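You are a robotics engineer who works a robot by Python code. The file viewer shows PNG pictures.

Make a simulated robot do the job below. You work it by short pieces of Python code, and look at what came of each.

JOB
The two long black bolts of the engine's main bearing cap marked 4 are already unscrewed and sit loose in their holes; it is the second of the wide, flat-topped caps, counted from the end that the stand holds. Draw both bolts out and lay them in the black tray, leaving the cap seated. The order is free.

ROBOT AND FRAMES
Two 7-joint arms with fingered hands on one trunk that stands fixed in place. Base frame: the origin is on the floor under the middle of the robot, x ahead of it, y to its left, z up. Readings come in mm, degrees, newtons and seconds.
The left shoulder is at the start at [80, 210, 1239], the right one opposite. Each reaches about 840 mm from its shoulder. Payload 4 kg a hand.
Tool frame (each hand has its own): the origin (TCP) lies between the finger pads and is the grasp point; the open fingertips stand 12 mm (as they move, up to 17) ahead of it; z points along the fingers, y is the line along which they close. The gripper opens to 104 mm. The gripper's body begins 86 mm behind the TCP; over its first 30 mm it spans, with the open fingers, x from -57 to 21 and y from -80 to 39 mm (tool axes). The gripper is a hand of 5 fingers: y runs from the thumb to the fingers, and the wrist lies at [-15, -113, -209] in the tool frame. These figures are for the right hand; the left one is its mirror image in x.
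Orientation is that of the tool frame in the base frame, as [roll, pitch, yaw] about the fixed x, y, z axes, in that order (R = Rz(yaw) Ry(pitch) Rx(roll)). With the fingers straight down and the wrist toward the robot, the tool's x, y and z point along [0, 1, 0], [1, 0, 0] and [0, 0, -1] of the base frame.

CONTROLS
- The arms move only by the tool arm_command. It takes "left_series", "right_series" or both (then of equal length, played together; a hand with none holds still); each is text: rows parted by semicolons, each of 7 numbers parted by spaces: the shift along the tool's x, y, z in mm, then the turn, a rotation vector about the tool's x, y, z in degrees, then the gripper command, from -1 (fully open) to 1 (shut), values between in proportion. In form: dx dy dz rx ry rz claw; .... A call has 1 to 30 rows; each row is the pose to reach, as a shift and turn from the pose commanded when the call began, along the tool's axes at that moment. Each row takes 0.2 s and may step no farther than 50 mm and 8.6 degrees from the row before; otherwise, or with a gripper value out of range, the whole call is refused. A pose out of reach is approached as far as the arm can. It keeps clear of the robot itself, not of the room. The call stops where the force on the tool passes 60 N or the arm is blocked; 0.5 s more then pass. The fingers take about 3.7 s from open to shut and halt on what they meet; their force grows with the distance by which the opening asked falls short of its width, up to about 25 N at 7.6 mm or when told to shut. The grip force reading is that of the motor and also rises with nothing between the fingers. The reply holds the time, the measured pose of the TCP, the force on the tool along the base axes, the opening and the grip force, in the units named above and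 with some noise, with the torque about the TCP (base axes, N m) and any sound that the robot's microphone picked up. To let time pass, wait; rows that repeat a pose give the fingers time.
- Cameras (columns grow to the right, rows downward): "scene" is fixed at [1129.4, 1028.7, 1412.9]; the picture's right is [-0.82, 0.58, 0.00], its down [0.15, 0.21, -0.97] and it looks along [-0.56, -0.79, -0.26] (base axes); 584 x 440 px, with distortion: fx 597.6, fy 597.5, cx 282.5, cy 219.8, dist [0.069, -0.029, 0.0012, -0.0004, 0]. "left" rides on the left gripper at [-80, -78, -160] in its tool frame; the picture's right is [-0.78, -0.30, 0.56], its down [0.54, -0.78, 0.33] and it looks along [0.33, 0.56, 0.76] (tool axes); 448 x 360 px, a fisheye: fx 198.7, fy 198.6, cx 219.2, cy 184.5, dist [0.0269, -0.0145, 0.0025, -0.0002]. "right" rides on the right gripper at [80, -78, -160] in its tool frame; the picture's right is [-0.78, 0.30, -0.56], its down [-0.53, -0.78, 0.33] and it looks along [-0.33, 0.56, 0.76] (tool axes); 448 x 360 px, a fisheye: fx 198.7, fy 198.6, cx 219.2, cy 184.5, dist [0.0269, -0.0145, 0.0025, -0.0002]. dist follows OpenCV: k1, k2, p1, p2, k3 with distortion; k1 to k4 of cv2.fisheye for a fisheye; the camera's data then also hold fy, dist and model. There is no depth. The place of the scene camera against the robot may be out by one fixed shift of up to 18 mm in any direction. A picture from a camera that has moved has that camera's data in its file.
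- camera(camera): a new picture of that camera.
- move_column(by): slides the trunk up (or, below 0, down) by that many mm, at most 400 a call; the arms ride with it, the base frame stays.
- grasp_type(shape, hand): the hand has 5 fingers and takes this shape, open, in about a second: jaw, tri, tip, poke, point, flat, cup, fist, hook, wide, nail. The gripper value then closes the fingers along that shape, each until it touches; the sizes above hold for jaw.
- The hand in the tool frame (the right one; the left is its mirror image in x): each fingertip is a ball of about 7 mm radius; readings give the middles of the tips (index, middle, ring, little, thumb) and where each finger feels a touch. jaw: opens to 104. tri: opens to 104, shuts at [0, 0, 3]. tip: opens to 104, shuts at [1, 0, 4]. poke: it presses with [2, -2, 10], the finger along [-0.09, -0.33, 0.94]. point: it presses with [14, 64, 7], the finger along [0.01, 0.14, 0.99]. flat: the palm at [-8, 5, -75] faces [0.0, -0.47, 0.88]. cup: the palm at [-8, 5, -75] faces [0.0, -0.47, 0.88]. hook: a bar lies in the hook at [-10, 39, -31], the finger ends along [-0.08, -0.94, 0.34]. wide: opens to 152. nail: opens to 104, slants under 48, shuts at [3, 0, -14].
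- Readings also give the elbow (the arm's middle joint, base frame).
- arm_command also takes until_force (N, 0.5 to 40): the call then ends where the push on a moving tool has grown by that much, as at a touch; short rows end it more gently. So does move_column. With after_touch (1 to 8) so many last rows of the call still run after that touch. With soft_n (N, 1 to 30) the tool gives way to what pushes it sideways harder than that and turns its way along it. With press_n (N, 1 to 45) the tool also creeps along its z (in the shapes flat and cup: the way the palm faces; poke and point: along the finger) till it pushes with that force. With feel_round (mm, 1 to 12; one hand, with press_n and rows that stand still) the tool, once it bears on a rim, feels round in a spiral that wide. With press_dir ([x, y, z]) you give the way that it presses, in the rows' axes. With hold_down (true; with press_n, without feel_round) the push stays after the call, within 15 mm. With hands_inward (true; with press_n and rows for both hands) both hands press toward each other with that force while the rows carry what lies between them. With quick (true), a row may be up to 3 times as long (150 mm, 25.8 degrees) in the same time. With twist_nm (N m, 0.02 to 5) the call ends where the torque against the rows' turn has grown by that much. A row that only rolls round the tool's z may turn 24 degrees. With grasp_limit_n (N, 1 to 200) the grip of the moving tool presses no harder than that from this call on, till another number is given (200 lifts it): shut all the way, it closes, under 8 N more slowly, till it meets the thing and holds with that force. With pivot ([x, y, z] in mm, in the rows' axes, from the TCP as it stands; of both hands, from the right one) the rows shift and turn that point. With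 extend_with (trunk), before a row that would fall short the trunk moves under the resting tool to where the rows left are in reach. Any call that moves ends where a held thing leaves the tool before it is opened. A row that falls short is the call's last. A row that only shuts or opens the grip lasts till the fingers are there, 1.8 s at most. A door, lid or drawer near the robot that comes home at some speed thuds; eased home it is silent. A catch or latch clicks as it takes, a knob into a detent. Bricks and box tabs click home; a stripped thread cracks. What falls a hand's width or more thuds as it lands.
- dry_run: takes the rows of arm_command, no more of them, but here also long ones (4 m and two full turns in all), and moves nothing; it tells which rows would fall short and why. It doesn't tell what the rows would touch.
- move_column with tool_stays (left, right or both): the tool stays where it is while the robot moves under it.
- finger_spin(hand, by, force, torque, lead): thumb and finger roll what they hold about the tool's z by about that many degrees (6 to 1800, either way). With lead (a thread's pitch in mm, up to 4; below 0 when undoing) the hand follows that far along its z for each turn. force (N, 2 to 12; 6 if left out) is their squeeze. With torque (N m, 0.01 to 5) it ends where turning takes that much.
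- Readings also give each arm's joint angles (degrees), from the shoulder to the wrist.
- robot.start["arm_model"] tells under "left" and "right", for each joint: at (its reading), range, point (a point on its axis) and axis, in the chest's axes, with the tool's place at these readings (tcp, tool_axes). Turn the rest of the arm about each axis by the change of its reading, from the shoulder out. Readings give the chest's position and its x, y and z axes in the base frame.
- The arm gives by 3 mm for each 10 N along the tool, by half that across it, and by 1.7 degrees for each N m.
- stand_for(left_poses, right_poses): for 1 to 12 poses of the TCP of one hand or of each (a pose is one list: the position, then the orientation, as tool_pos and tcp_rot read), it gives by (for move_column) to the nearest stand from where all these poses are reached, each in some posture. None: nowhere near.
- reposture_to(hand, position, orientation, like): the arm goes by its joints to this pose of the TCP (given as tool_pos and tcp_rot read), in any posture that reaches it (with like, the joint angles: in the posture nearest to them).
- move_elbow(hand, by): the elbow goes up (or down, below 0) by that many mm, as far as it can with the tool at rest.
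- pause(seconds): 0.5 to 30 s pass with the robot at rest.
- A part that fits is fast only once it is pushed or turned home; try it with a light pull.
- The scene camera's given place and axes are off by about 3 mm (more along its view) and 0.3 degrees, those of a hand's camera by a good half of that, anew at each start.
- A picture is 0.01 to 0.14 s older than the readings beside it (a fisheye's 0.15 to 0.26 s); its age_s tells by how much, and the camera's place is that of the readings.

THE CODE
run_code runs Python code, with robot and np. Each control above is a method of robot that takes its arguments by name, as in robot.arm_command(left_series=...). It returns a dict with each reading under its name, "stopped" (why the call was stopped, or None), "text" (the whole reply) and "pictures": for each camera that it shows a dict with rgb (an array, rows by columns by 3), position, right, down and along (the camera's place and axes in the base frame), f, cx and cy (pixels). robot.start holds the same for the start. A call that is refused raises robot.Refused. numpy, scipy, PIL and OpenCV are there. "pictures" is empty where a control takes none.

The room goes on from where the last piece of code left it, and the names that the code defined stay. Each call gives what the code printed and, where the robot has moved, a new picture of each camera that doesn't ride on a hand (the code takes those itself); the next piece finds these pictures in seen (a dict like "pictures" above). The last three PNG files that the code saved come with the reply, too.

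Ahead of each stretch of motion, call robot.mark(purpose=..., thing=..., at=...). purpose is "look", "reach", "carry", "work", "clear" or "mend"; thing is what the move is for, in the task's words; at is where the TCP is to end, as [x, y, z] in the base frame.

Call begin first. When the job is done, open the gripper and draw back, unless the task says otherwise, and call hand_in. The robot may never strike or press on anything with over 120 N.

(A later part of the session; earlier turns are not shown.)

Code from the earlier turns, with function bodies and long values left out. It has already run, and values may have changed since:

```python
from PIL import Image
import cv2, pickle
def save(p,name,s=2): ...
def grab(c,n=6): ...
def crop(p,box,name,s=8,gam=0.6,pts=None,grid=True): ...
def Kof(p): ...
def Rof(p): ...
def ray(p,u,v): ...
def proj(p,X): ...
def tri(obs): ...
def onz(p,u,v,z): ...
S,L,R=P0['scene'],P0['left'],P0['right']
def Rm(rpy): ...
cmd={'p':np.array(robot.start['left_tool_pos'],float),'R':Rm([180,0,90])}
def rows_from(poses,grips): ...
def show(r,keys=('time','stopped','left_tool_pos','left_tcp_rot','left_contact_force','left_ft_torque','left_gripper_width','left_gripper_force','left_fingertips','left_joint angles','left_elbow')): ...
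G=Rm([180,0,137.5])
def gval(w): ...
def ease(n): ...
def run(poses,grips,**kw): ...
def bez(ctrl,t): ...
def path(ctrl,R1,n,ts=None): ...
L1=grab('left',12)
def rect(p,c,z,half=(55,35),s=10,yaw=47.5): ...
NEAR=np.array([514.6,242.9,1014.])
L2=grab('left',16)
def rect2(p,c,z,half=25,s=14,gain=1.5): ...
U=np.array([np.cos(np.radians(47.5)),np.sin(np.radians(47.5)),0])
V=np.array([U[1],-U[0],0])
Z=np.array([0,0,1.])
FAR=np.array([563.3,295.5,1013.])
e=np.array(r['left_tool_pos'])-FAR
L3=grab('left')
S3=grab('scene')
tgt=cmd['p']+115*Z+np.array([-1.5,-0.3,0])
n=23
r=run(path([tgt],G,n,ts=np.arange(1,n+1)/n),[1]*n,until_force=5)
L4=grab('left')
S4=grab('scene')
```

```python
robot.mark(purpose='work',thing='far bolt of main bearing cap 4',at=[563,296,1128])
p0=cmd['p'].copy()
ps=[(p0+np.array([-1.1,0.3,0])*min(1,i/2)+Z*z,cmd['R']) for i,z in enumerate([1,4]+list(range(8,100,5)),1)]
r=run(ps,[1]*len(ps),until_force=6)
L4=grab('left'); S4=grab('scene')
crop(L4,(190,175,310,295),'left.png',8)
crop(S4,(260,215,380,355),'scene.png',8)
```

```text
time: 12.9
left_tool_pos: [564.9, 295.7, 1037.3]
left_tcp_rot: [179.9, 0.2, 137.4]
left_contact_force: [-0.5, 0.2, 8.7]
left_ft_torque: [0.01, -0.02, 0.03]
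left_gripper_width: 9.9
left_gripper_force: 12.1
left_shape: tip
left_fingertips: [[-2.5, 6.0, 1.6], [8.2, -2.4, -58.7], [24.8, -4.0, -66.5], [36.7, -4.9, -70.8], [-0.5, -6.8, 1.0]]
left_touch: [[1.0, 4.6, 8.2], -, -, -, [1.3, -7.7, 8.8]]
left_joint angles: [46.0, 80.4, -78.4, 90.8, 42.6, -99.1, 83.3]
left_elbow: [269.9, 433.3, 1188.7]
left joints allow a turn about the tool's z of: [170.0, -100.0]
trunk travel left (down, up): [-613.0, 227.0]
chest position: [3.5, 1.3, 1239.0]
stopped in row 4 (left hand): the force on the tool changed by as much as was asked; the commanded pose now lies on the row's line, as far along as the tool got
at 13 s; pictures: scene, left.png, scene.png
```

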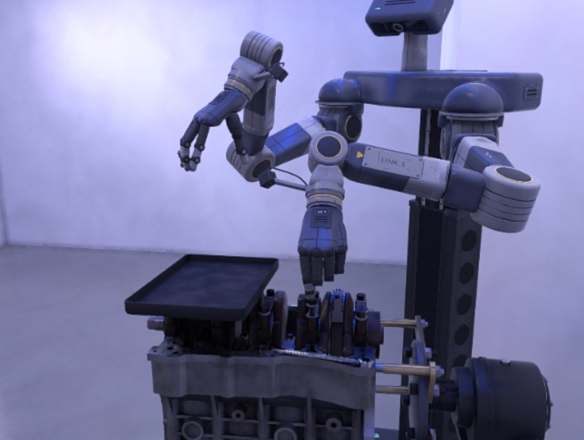

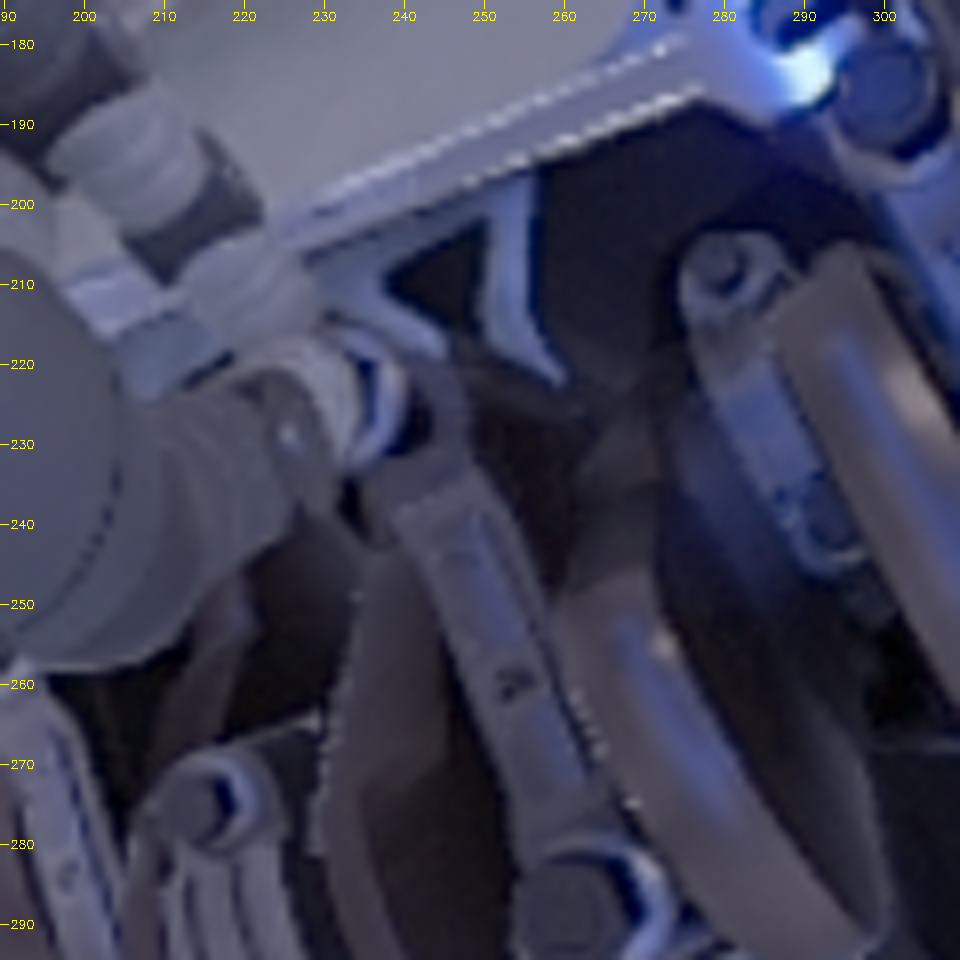

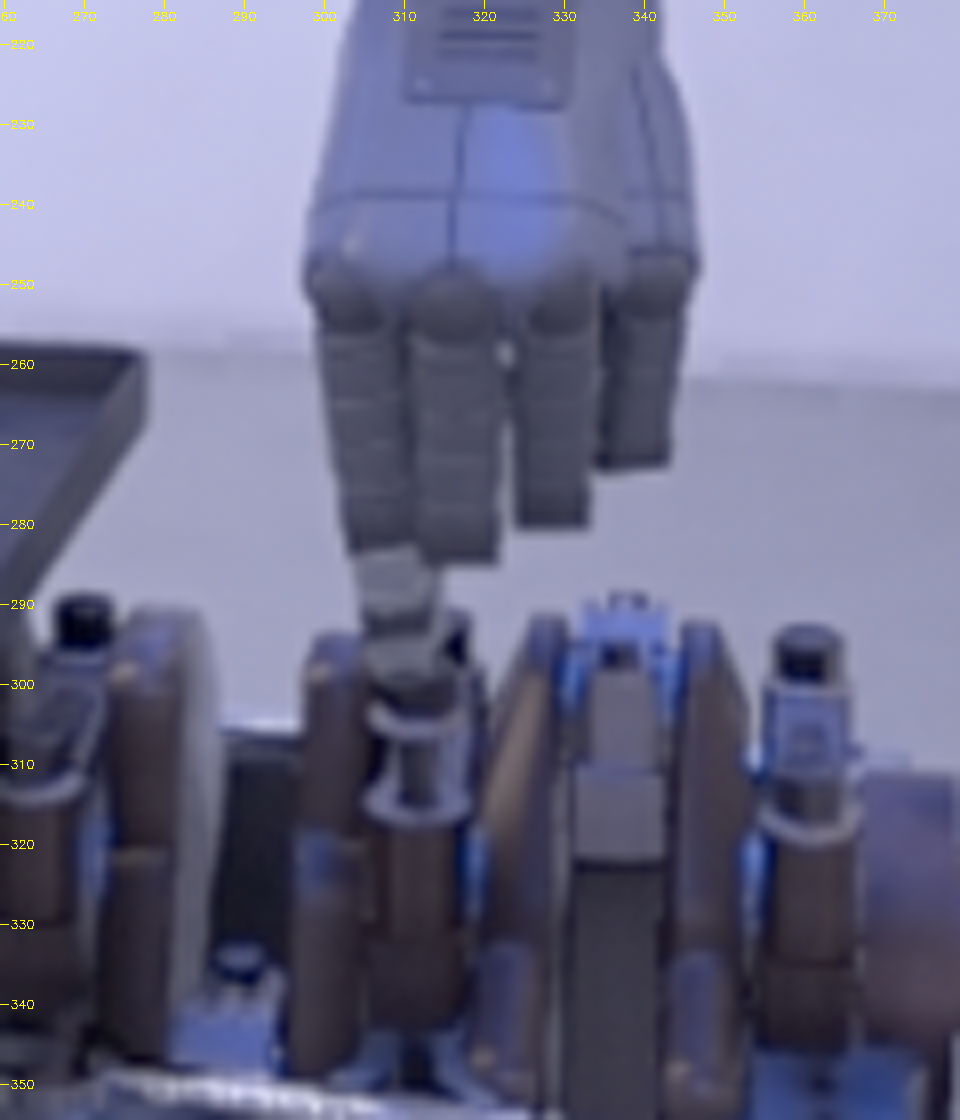

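```python
R4=grab('right',12); S4=grab('scene',16); L4=grab('left',12)
def sbs(ps,box,name,s,gam=0.55):
    ims=[]
    for p in ps:
        crop(p,box,'/tmp/t.png',s,gam=gam); ims.append(np.array(Image.open('/tmp/t.png')))
    Image.fromarray(np.hstack(ims)).save(name)
sbs([R,R4],(5,135,55,215),'right.png',12)
sbs([S,S4],(290,280,335,355),'scene.png',14)
Image.fromarray(np.vstack([np.hstack([rect2(p,FAR,z,20,14) for p,z in ((L2,1002.5),(L4,1020),(L4,1000))]),np.hstack([rect2(p,NEAR,1013,20,14) for p in (L2,L4,L1)])])).save('rect.png')
```

```text
at 13 s; pictures: t.png, scene.png, rect.png
```

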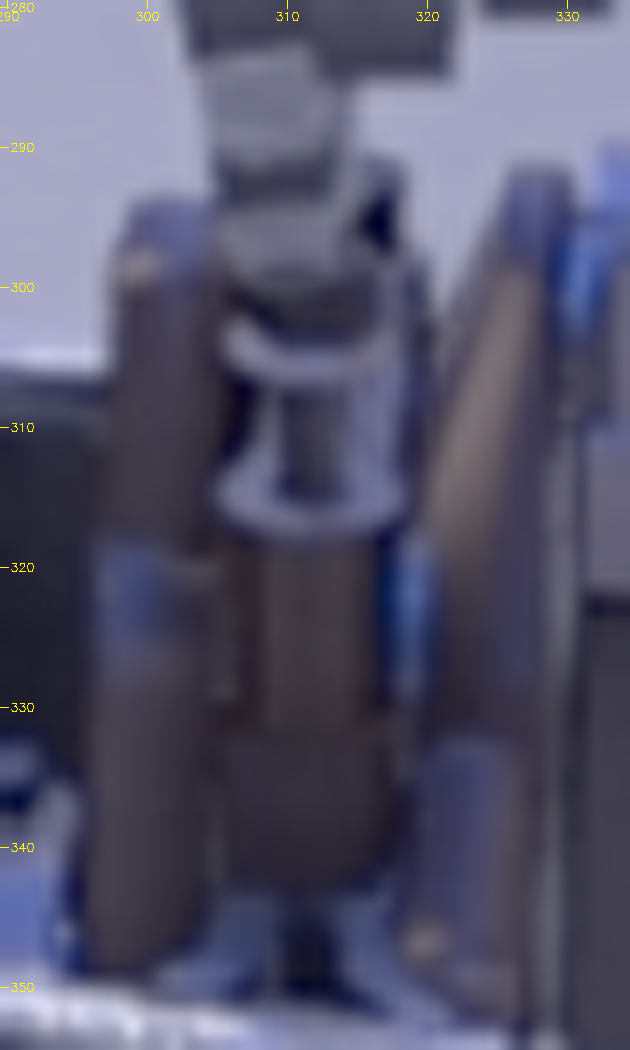

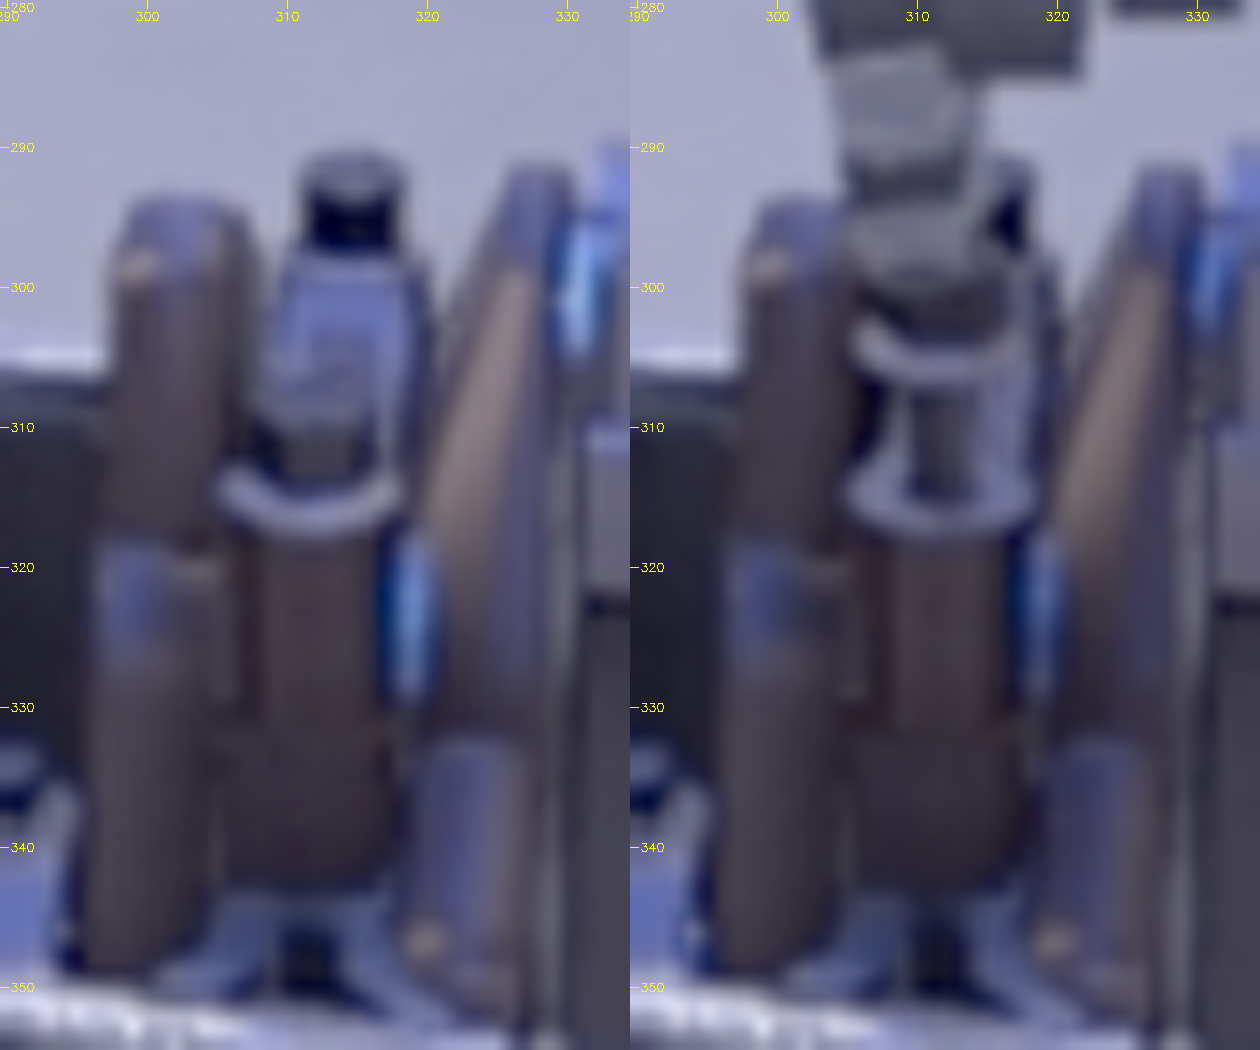

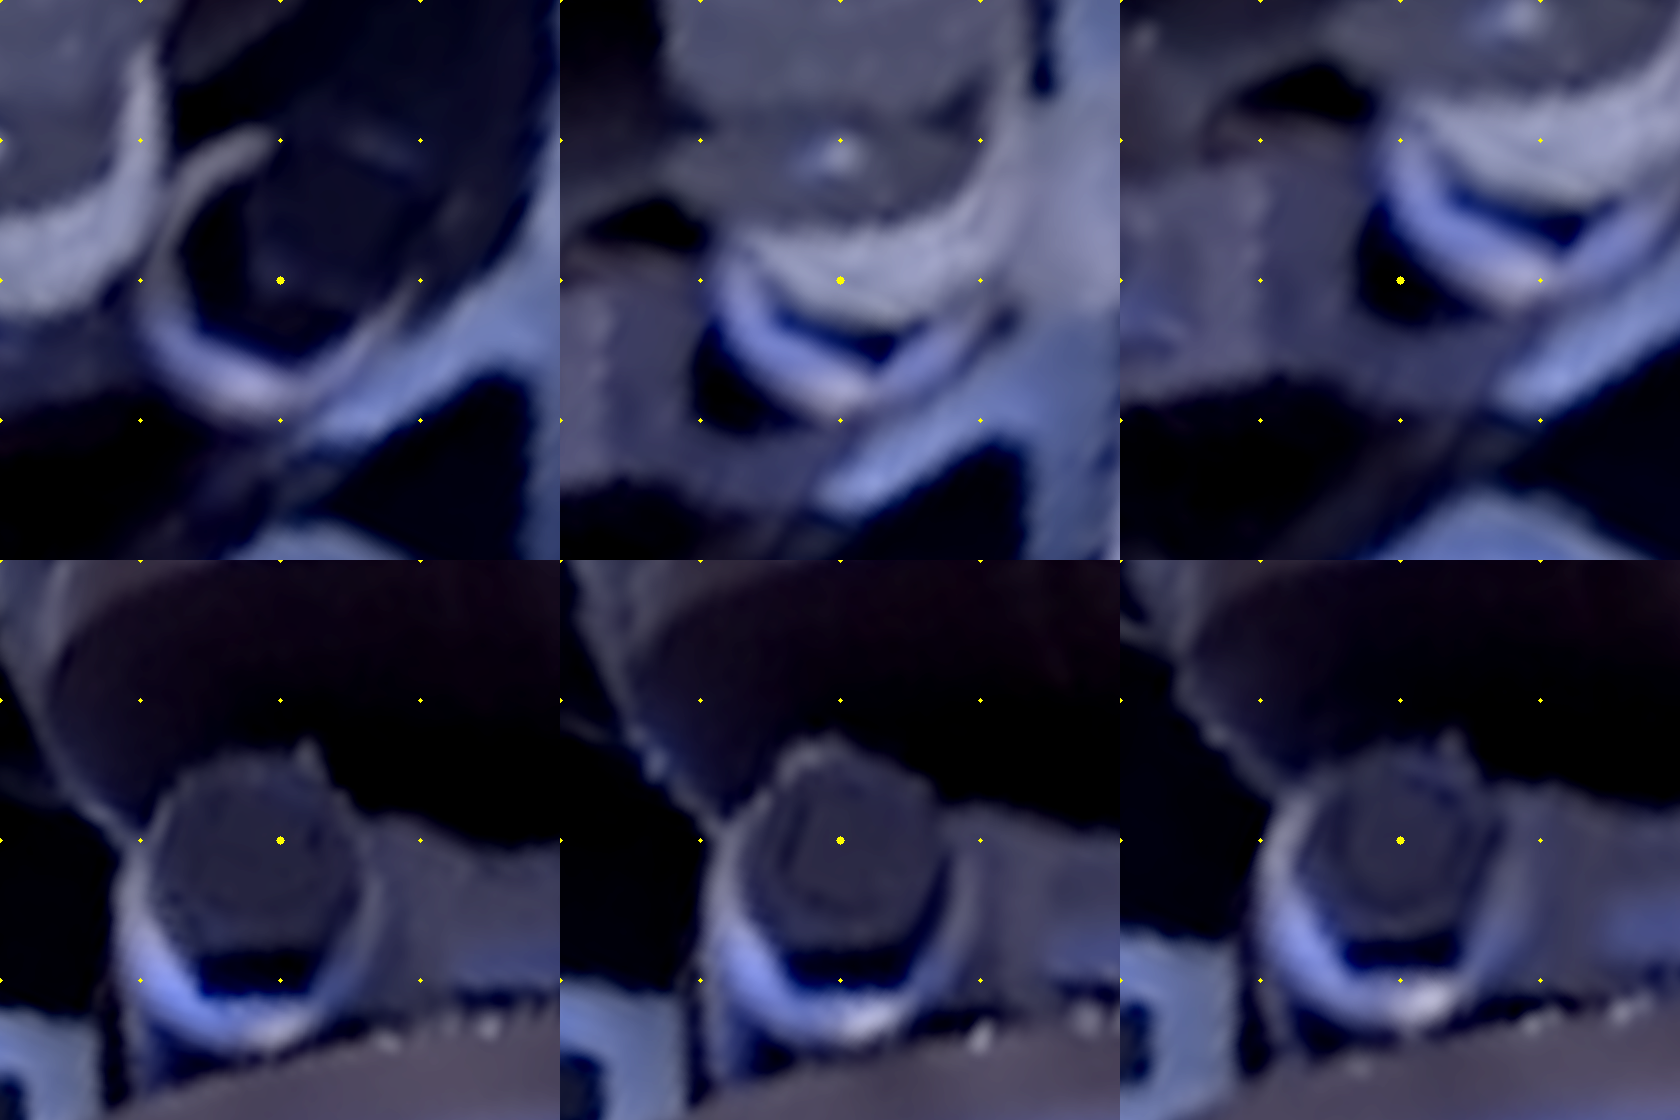

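```python
def shift(a,b,box):
    x0,y0,x1,y1=box
    A=np.log(a['rgb'][y0:y1,x0:x1].mean(2)+5).astype(np.float32);B=np.log(b['rgb'][y0:y1,x0:x1].mean(2)+5).astype(np.float32)
    try:
        cc,W=cv2.findTransformECC(A,B,np.eye(2,3,dtype=np.float32),cv2.MOTION_TRANSLATION,(3,100,1e-6),None,1); return round(cc,3),W[:,2].round(2)
    except Exception as e: return None
print('cap',shift(S,S4,(303,325,320,350)),'ref',shift(S,S4,(352,290,372,350)))
robot.mark(purpose='mend',thing='far bolt of main bearing cap 4',at=[563.5,295.5,1026])
p0=cmd['p'].copy()
r=run([(p0+Z*1.5,cmd['R']),(p0+Z*2,cmd['R']),(p0+Z*2,cmd['R'])],[gval(30)]*3)
L5=grab('left',10); S5=grab('scene',10); R5=grab('right',10)
crop(L5,(190,175,310,305),'left.png',8)
crop(S5,(280,270,345,355),'scene.png',12)
crop(R5,(0,125,70,215),'right.png',10)
```

```text
cap (0.931, array([ 0.07, -0.02], dtype=float32)) ref (0.996, array([-0.03,  0.06], dtype=float32))
time: 13.9
left_tool_pos: [562.4, 295.5, 1033.6]
left_tcp_rot: [-179.9, 0.0, 137.4]
left_contact_force: [0.1, 0.8, 0.7]
left_ft_torque: [0.01, 0.01, -0.01]
left_gripper_width: 32.6
left_gripper_force: 0.1
left_shape: tip
left_fingertips: [[-1.2, 21.9, 5.0], [9.1, -3.6, -48.3], [25.4, -7.5, -56.2], [37.5, -8.2, -63.0], [0.1, -25.7, 2.9]]
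left_joint angles: [46.1, 80.0, -78.7, 91.2, 42.5, -99.1, 83.6]
left_elbow: [270.6, 434.7, 1184.0]
left joints allow a turn about the tool's z of: [170.0, -100.0]
trunk travel left (down, up): [-613.0, 227.0]
chest position: [3.4, 1.2, 1238.0]
at 14 s; pictures: scene, left.png, scene.png, right.png
```

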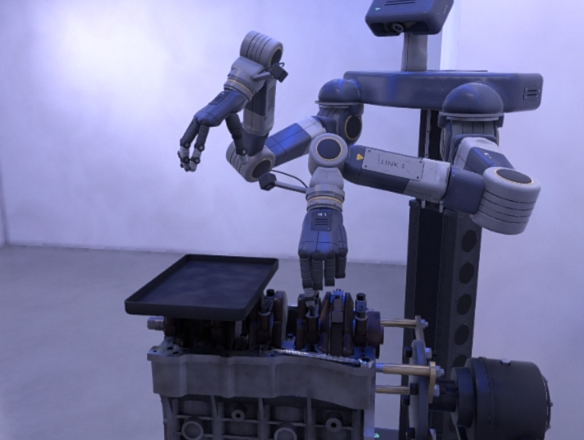

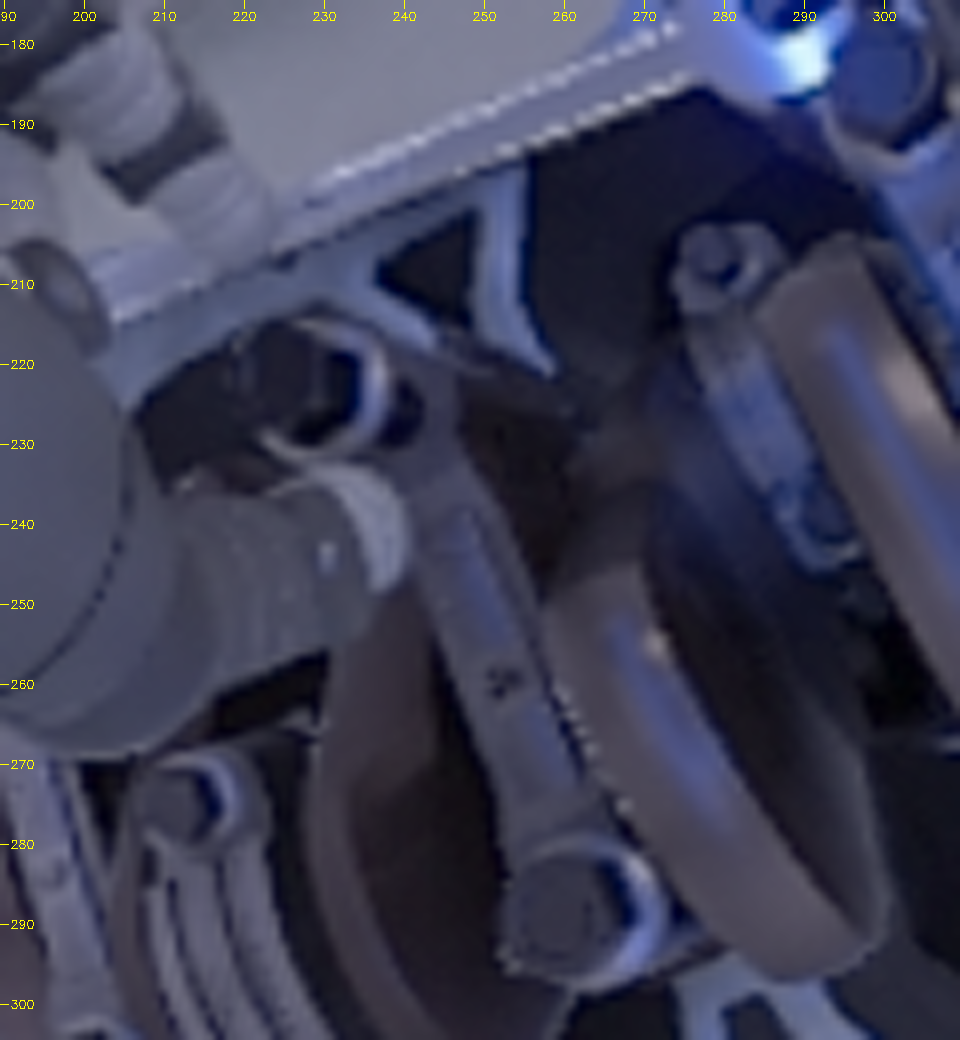

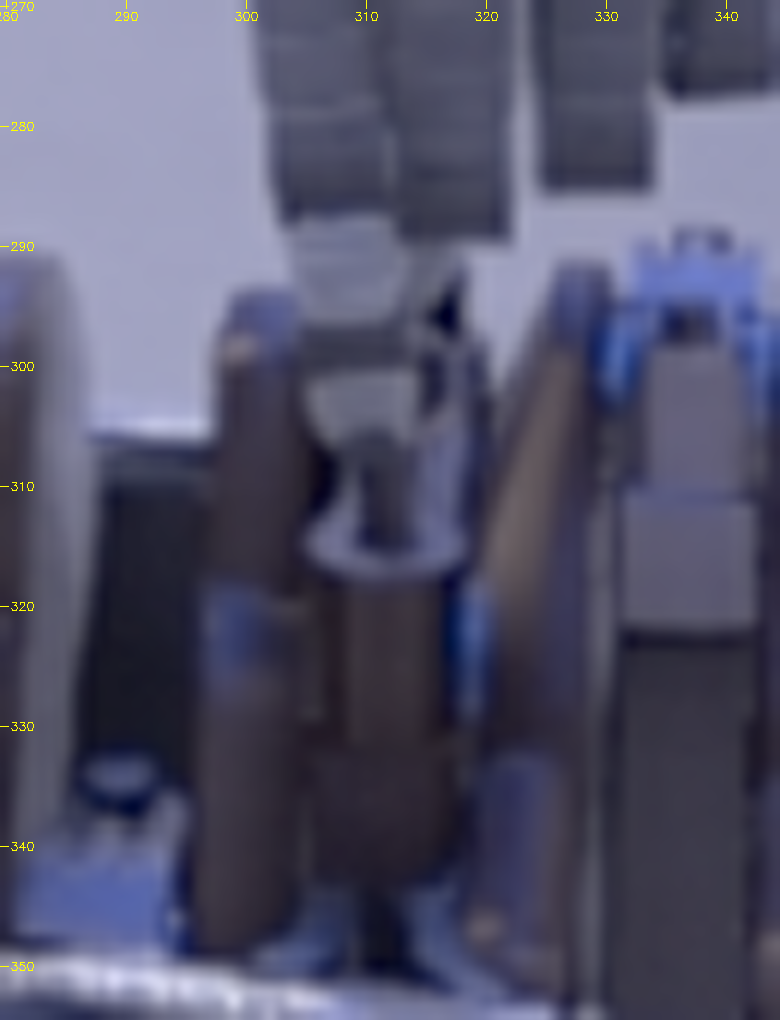

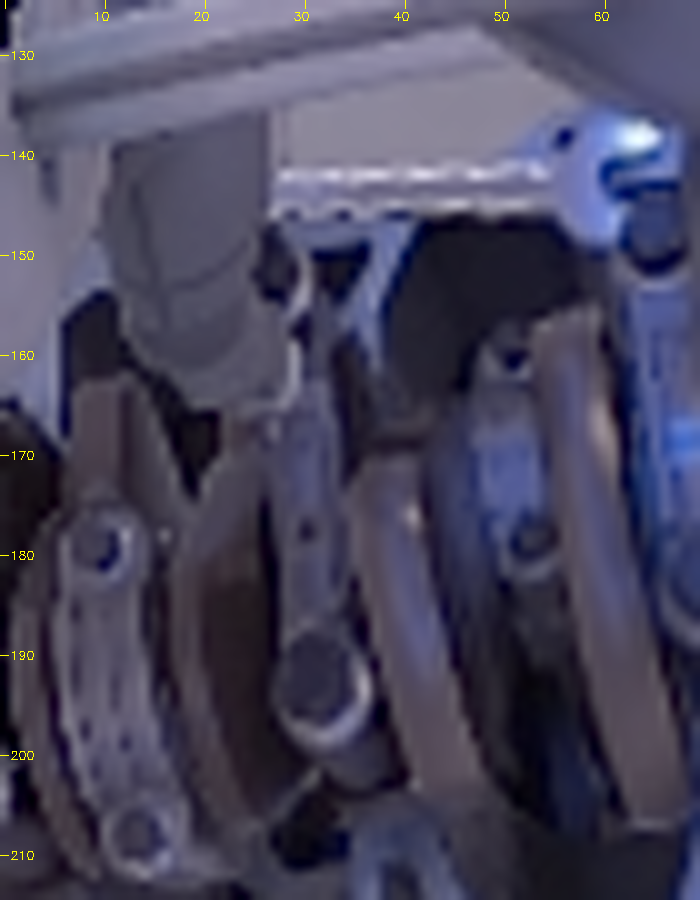

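```python
L5=grab('left',24)
print(L5['position'],L5['position']-Rm([-179.9,0,137.4]).apply([-80,-78,-160]))
Image.fromarray(np.vstack([np.hstack([rect2(p,FAR,z,20,14) for p,z in ((L5,1030.5),(L5,1020.5),(L5,1000))]),np.hstack([rect2(p,c,z,20,14) for p,c,z in ((L2,FAR,1012),(L2,FAR,1002),(L5,NEAR,1012))])])).save('rect.png')
Ss=dict(S); Ss['position']=S['position']-7.6*S['right']
print(proj(Ss,[[*(FAR+9.5*U)[:2],z] for z in (1000,1010,1020,1030,950)]))
```

```text
[ 568.8  183.9 1193.7] [ 562.51945892  295.26000594 1033.56410808]
[[310.7141003  317.39998292]
 [310.78246357 311.78468846]
 [310.85143335 306.14350235]
 [310.92102141 300.47606178]
 [310.38097915 345.10010611]]
at 14 s; pictures: rect.png
```

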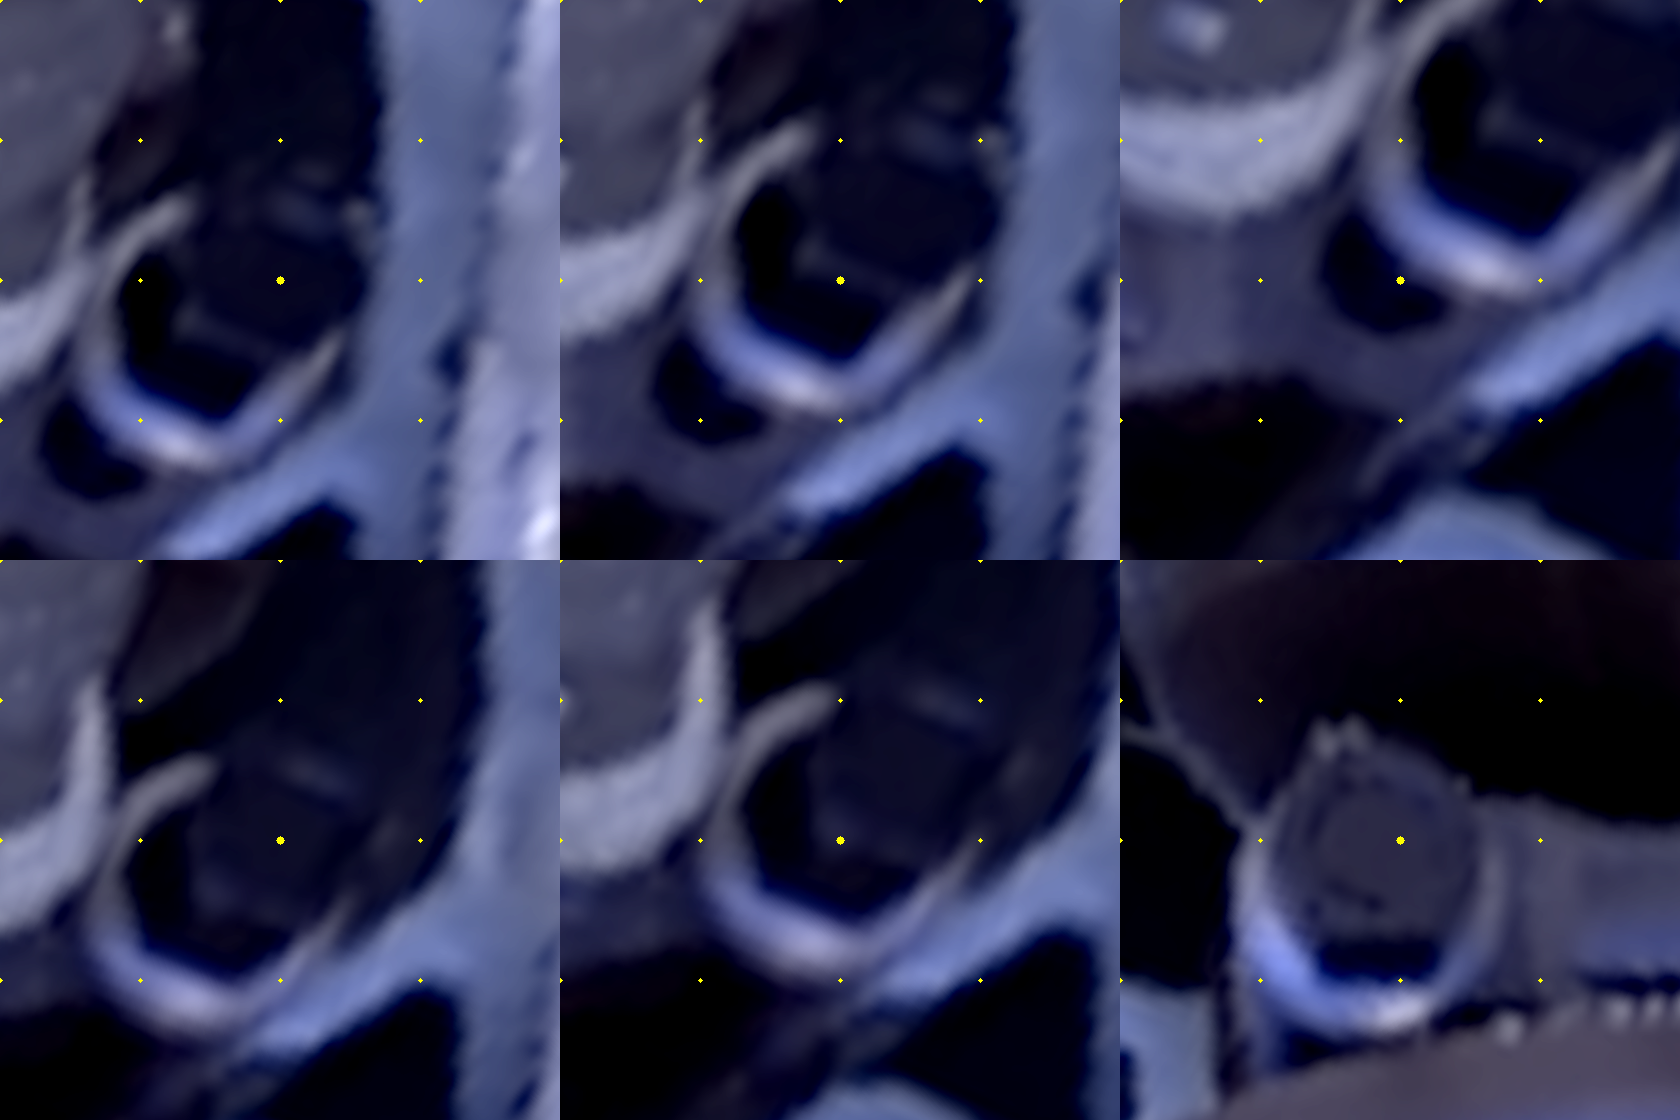

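```python
FAR=np.array([562.4,295.7,1011.])
cmd['p']=np.array([562.4,295.5,1033.6]); cmd['R']=Rm([-179.9,0,137.4])
robot.mark(purpose='mend',thing='far bolt of main bearing cap 4',at=[562.4,295.7,1027.5])
r=run(path([[562.4,295.7,1027.5]],cmd['R'],3),[gval(28),gval(25),gval(24)])
r=run([(cmd['p'],cmd['R'])]*3,[1]*3,grasp_limit_n=16)
L6=grab('left'); S6=grab('scene')
crop(L6,(190,175,280,275),'left.png',10)
crop(S6,(285,265,345,335),'scene.png',12)
```

```text
time: 15.0
left_tool_pos: [563.7, 295.7, 1027.3]
left_tcp_rot: [-179.8, 0.0, 137.4]
left_contact_force: [-0.3, 0.4, 0.4]
left_ft_torque: [-0.01, 0.0, -0.01]
left_gripper_width: 23.8
left_gripper_force: 0.0
left_shape: tip
left_fingertips: [[-1.1, 16.8, 3.5], [9.0, -4.4, -46.6], [25.4, -7.5, -56.2], [37.0, -8.4, -62.5], [-0.4, -16.8, 3.5]]
left_joint angles: [46.2, 79.3, -79.3, 91.0, 41.8, -98.5, 83.8]
left_elbow: [268.2, 437.2, 1179.3]
left joints allow a turn about the tool's z of: [170.0, -110.0]
trunk travel left (down, up): [-613.0, 227.0]
chest position: [3.6, 1.2, 1238.0]
time: 16.8
left_tool_pos: [564.1, 296.1, 1026.9]
left_tcp_rot: [-179.8, 0.0, 137.4]
left_contact_force: [1.9, 0.8, -0.1]
left_mean force: [0.71, 1.18, -0.02]
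left_ft_torque: [0.0, -0.03, 0.02]
left_gripper_width: 10.4
left_gripper_force: 15.9
left_shape: tip
left_fingertips: [[-1.1, 9.2, 3.4], [8.3, -2.9, -54.3], [24.5, -6.9, -62.1], [36.0, -6.6, -68.2], [0.9, -13.0, 1.6]]
left_touch: [[-1.6, 5.9, 3.9], -, -, -, [1.0, -7.6, 2.3]]
left_joint angles: [46.2, 79.3, -79.3, 91.0, 41.8, -98.5, 83.8]
left_elbow: [268.2, 437.2, 1179.3]
left joints allow a turn about the tool's z of: [170.0, -110.0]
trunk travel left (down, up): [-613.0, 227.0]
chest position: [5.2, 1.4, 1237.7]
at 17 s; pictures: scene, left.png, scene.png
```

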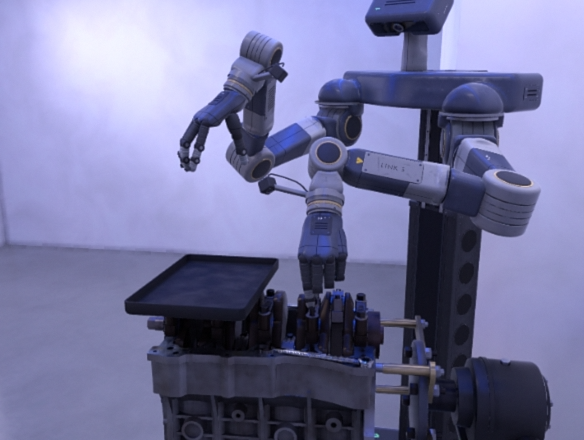

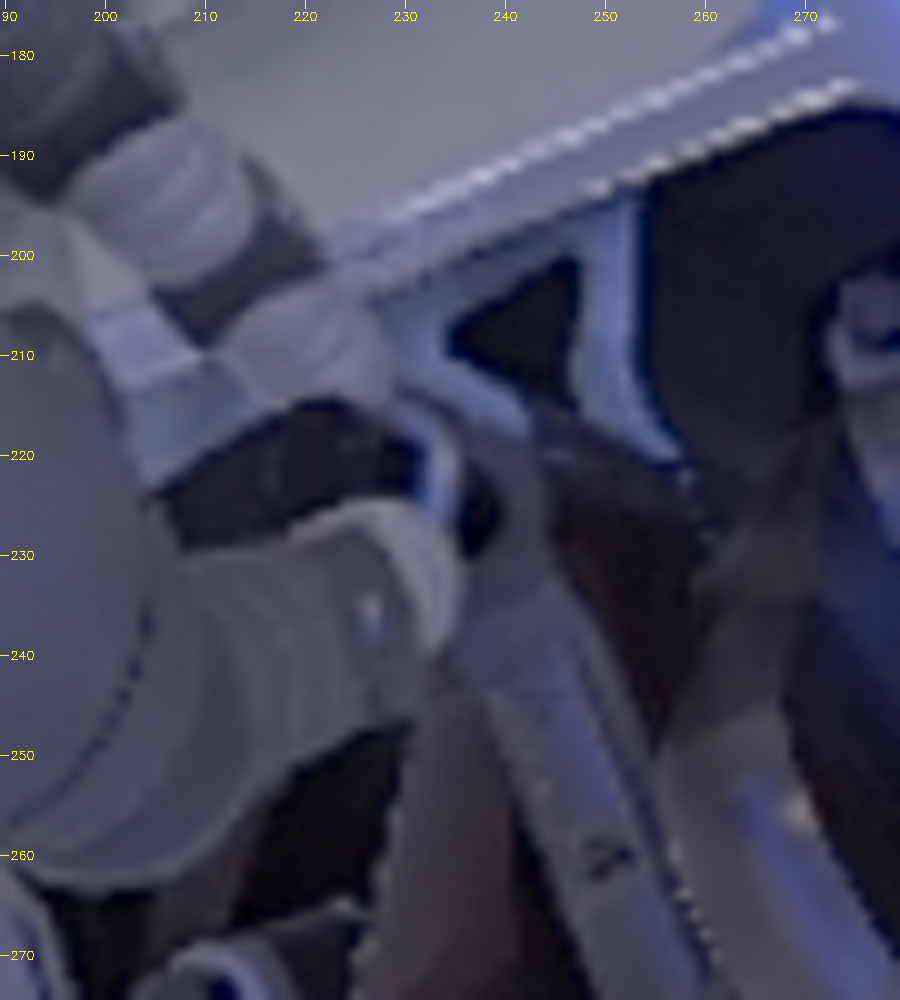

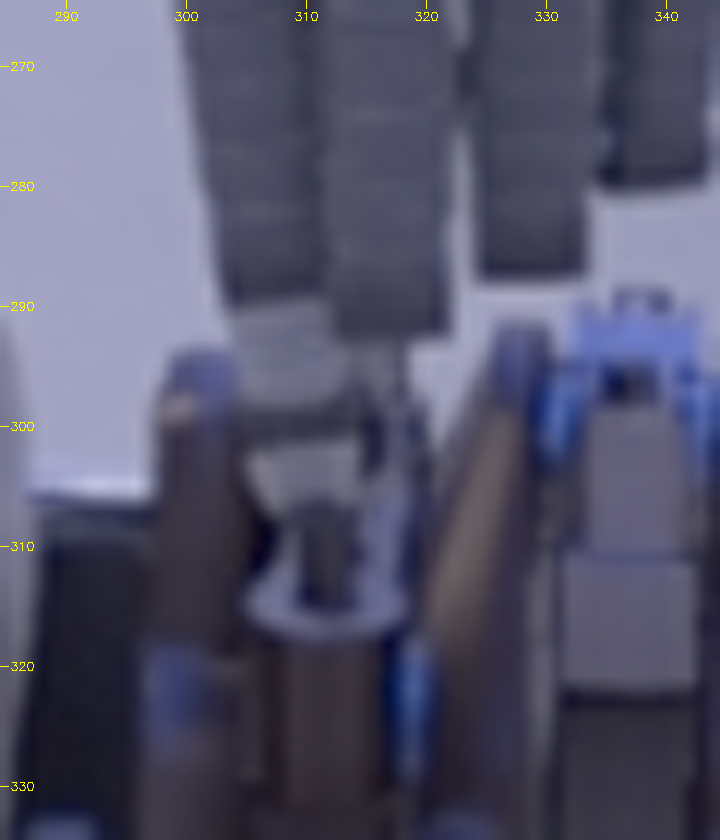

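```python
robot.mark(purpose='work',thing='far bolt of main bearing cap 4',at=[563,296,1100])
angs=[-4,-10,-17,-23,-26,-23,-16,-8,0,7,10,7,3,0]
rows='; '.join('0 0 0 0 0 %g 1'%a for a in angs)
r=robot.arm_command(left_series=rows,press_n=5,press_dir=[0,0,-1],pivot=[-0.3,-0.9,0]); show(r)
L6=grab('left'); S6=grab('scene')
crop(L6,(190,175,280,275),'left.png',10)
crop(S6,(275,235,355,355),'scene.png',9)
```

```text
time: 20.0
left_tool_pos: [563.0, 295.7, 1044.4]
left_tcp_rot: [179.9, 0.0, 137.7]
left_contact_force: [-1.6, 0.0, -0.4]
left_ft_torque: [0.0, 0.01, -0.01]
left_gripper_width: 9.7
left_gripper_force: 16.4
left_shape: tip
left_fingertips: [[-1.5, 10.8, 3.6], [8.2, -1.9, -59.2], [24.9, -3.3, -65.6], [37.3, -5.0, -71.5], [-2.2, -13.6, 2.7]]
left_touch: [[-1.7, 6.6, 3.9], -, -, -, [-1.1, -7.8, 3.0]]
left_joint angles: [45.0, 78.8, -75.0, 90.8, 40.4, -102.0, 81.4]
left_elbow: [272.3, 431.6, 1175.0]
left joints allow a turn about the tool's z of: [170.0, -100.0]
trunk travel left (down, up): [-613.0, 227.0]
chest position: [3.9, 1.0, 1238.5]
at 20 s; pictures: scene, left.png, scene.png
```

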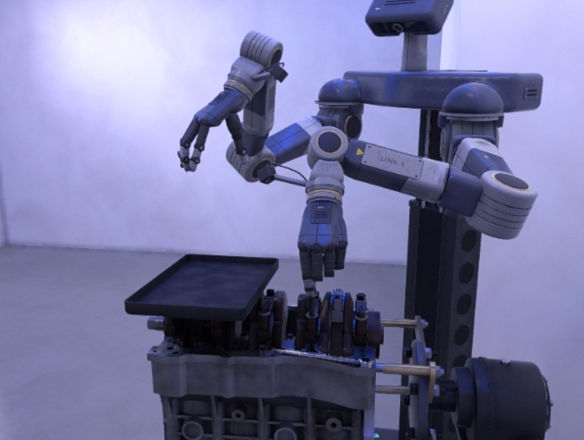

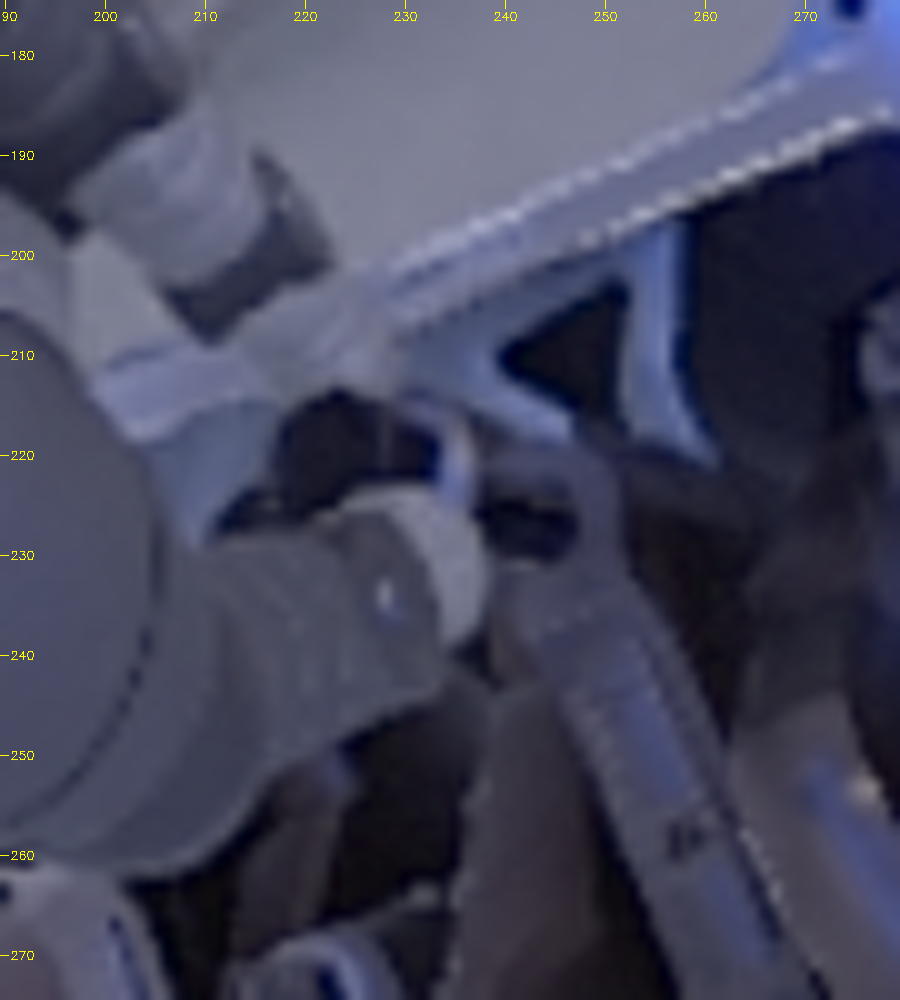

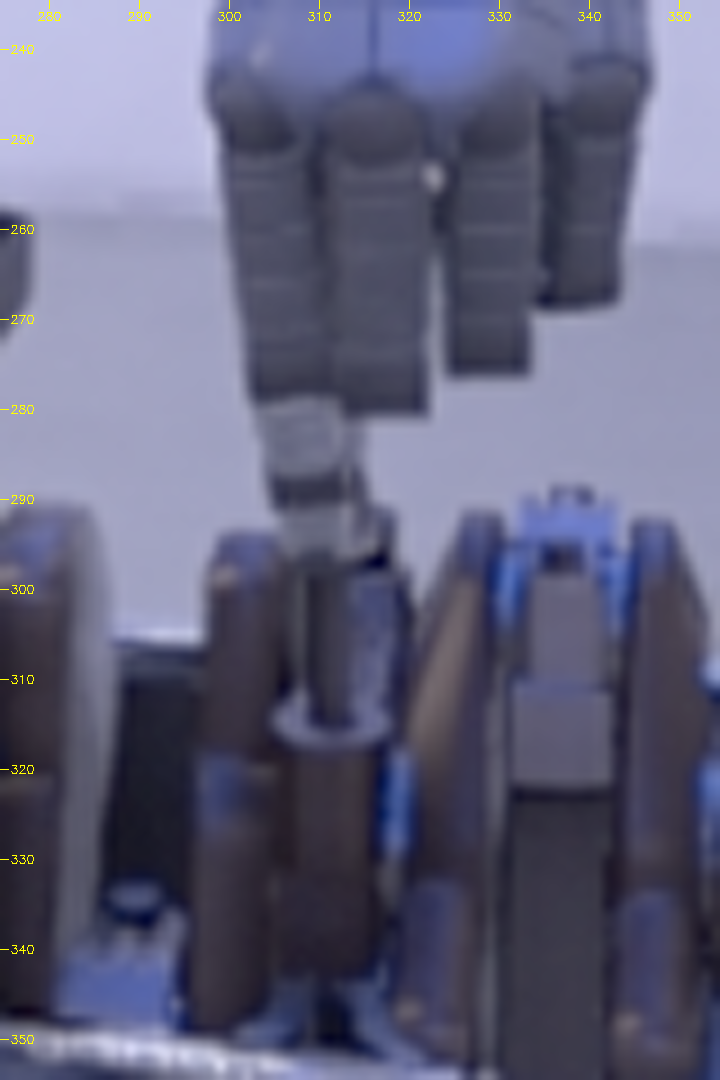

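```python
robot.mark(purpose='work',thing='far bolt of main bearing cap 4',at=[562,296,1110])
n=24
rows='; '.join('%.2f -0.3 %.1f 0 0 %.1f 1'%(min(1,i/2)*1.1,-1.0*i,-8*(1-np.cos(2*np.pi*i/12))) for i in range(1,n+1))
r=robot.arm_command(left_series=rows,press_n=5,press_dir=[0,0,-1],pivot=[-1,-0.6,0]); show(r)
L6=grab('left'); S6=grab('scene')
crop(L6,(190,175,310,295),'left.png',8)
crop(S6,(275,215,355,355),'scene.png',8)
```

```text
time: 25.2
left_tool_pos: [562.0, 294.8, 1120.7]
left_tcp_rot: [-179.7, 0.1, 137.5]
left_contact_force: [-0.2, -0.6, -0.7]
left_ft_torque: [0.0, -0.01, 0.0]
left_gripper_width: 10.1
left_gripper_force: 15.8
left_shape: tip
left_fingertips: [[-1.5, 10.8, 3.6], [8.2, -1.9, -59.2], [24.9, -3.3, -65.6], [37.3, -5.0, -71.5], [-1.0, -13.6, 1.8]]
left_touch: [[-2.0, 5.4, 4.2], -, -, -, [-1.3, -8.6, 2.3]]
left_joint angles: [42.3, 85.5, -65.5, 88.4, 44.6, -110.0, 75.9]
left_elbow: [287.9, 422.4, 1208.5]
left joints allow a turn about the tool's z of: [150.0, -60.0]
trunk travel left (down, up): [-613.0, 227.0]
chest position: [3.8, 1.0, 1238.5]
at 25 s; pictures: scene, left.png, scene.png
```

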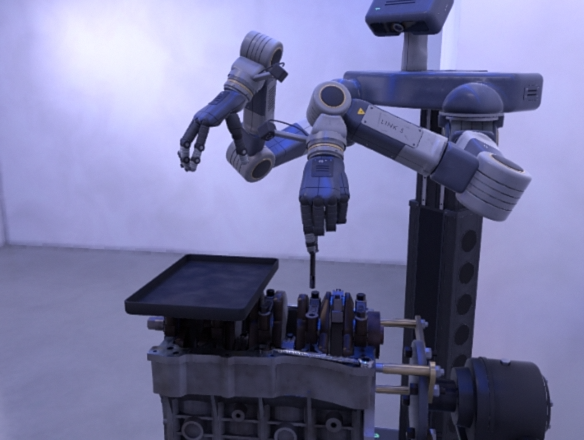

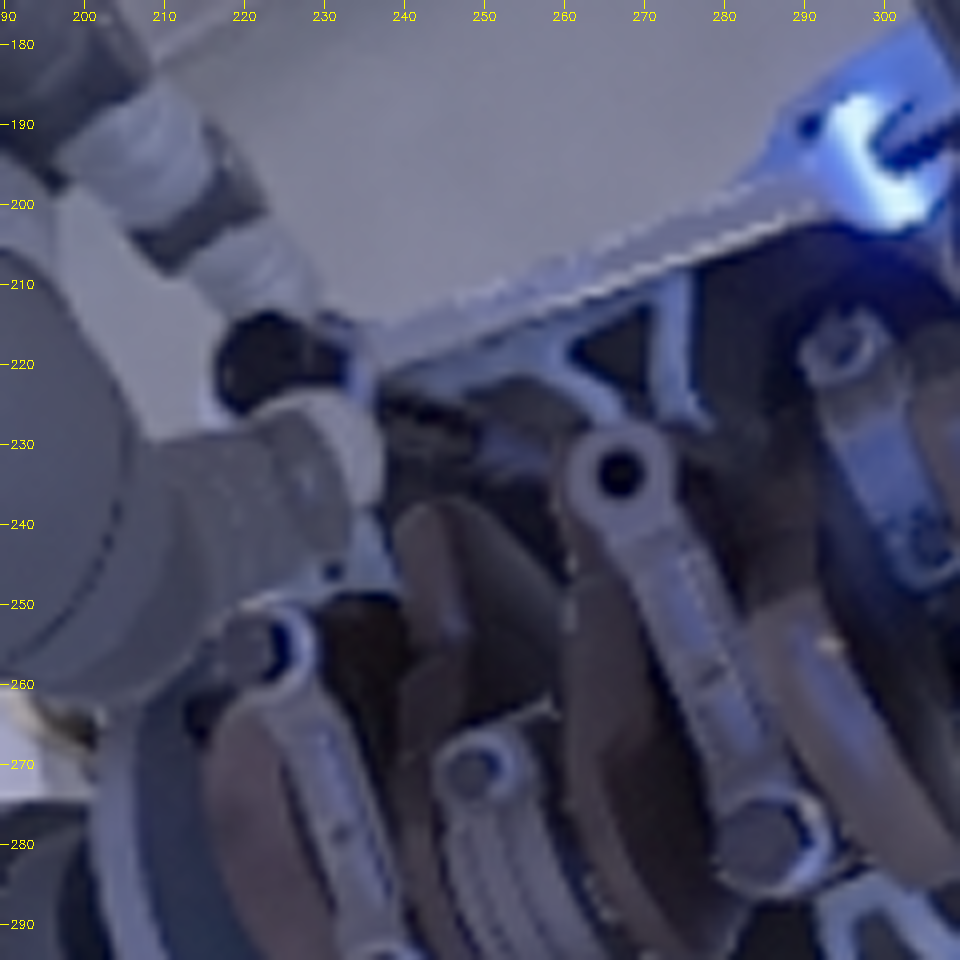

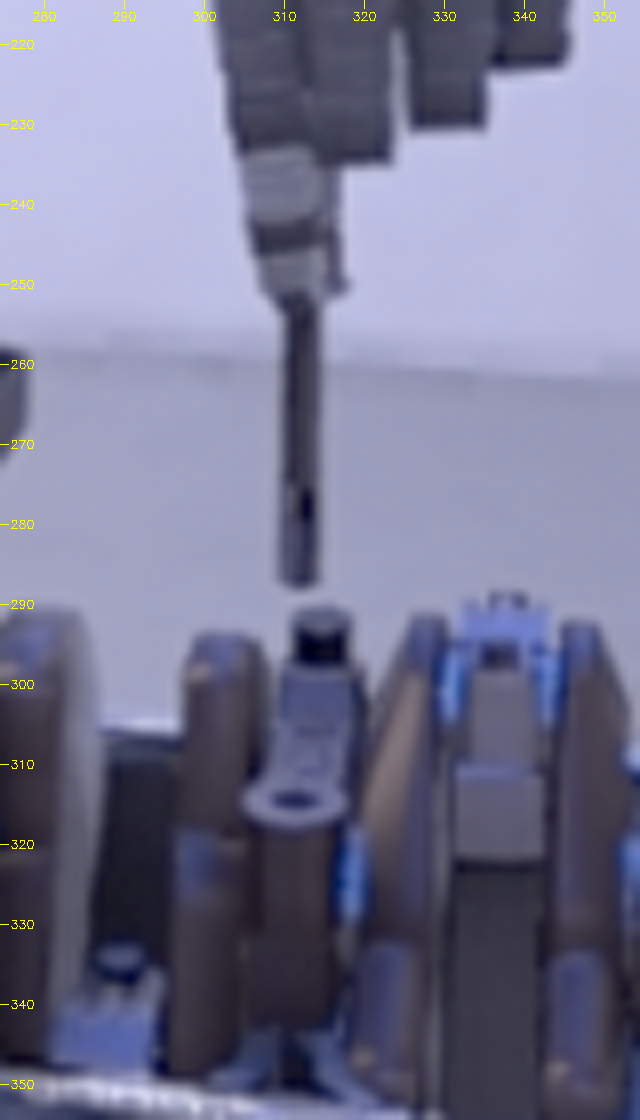

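```python
cmd['p']=np.array(r['left_tool_pos'],float); cmd['R']=Rm([-179.9,0,137.4])
L6=grab('left',12)
print('hole',tri([(L6,267.1,233.6),(Ss,311.3,314.2)]),onz(L6,267.1,233.6,1000))
print('tip',tri([(L6,256,232),(Ss,311.7,286.8)]))
crop(L6,(224,0,448,360),'left.png',4,gam=0.7)
crop(L1,(224,0,448,200),'left2.png',5,gam=0.7)
```

```text
hole (array([ 564.6,  295.9, 1001.7]), [1.0, 1.0]) [ 565.4  295.9 1000. ]
tip (array([ 562. ,  292.4, 1048.6]), [1.2, 1.2])
at 25 s; pictures: left.png, left2.png
```

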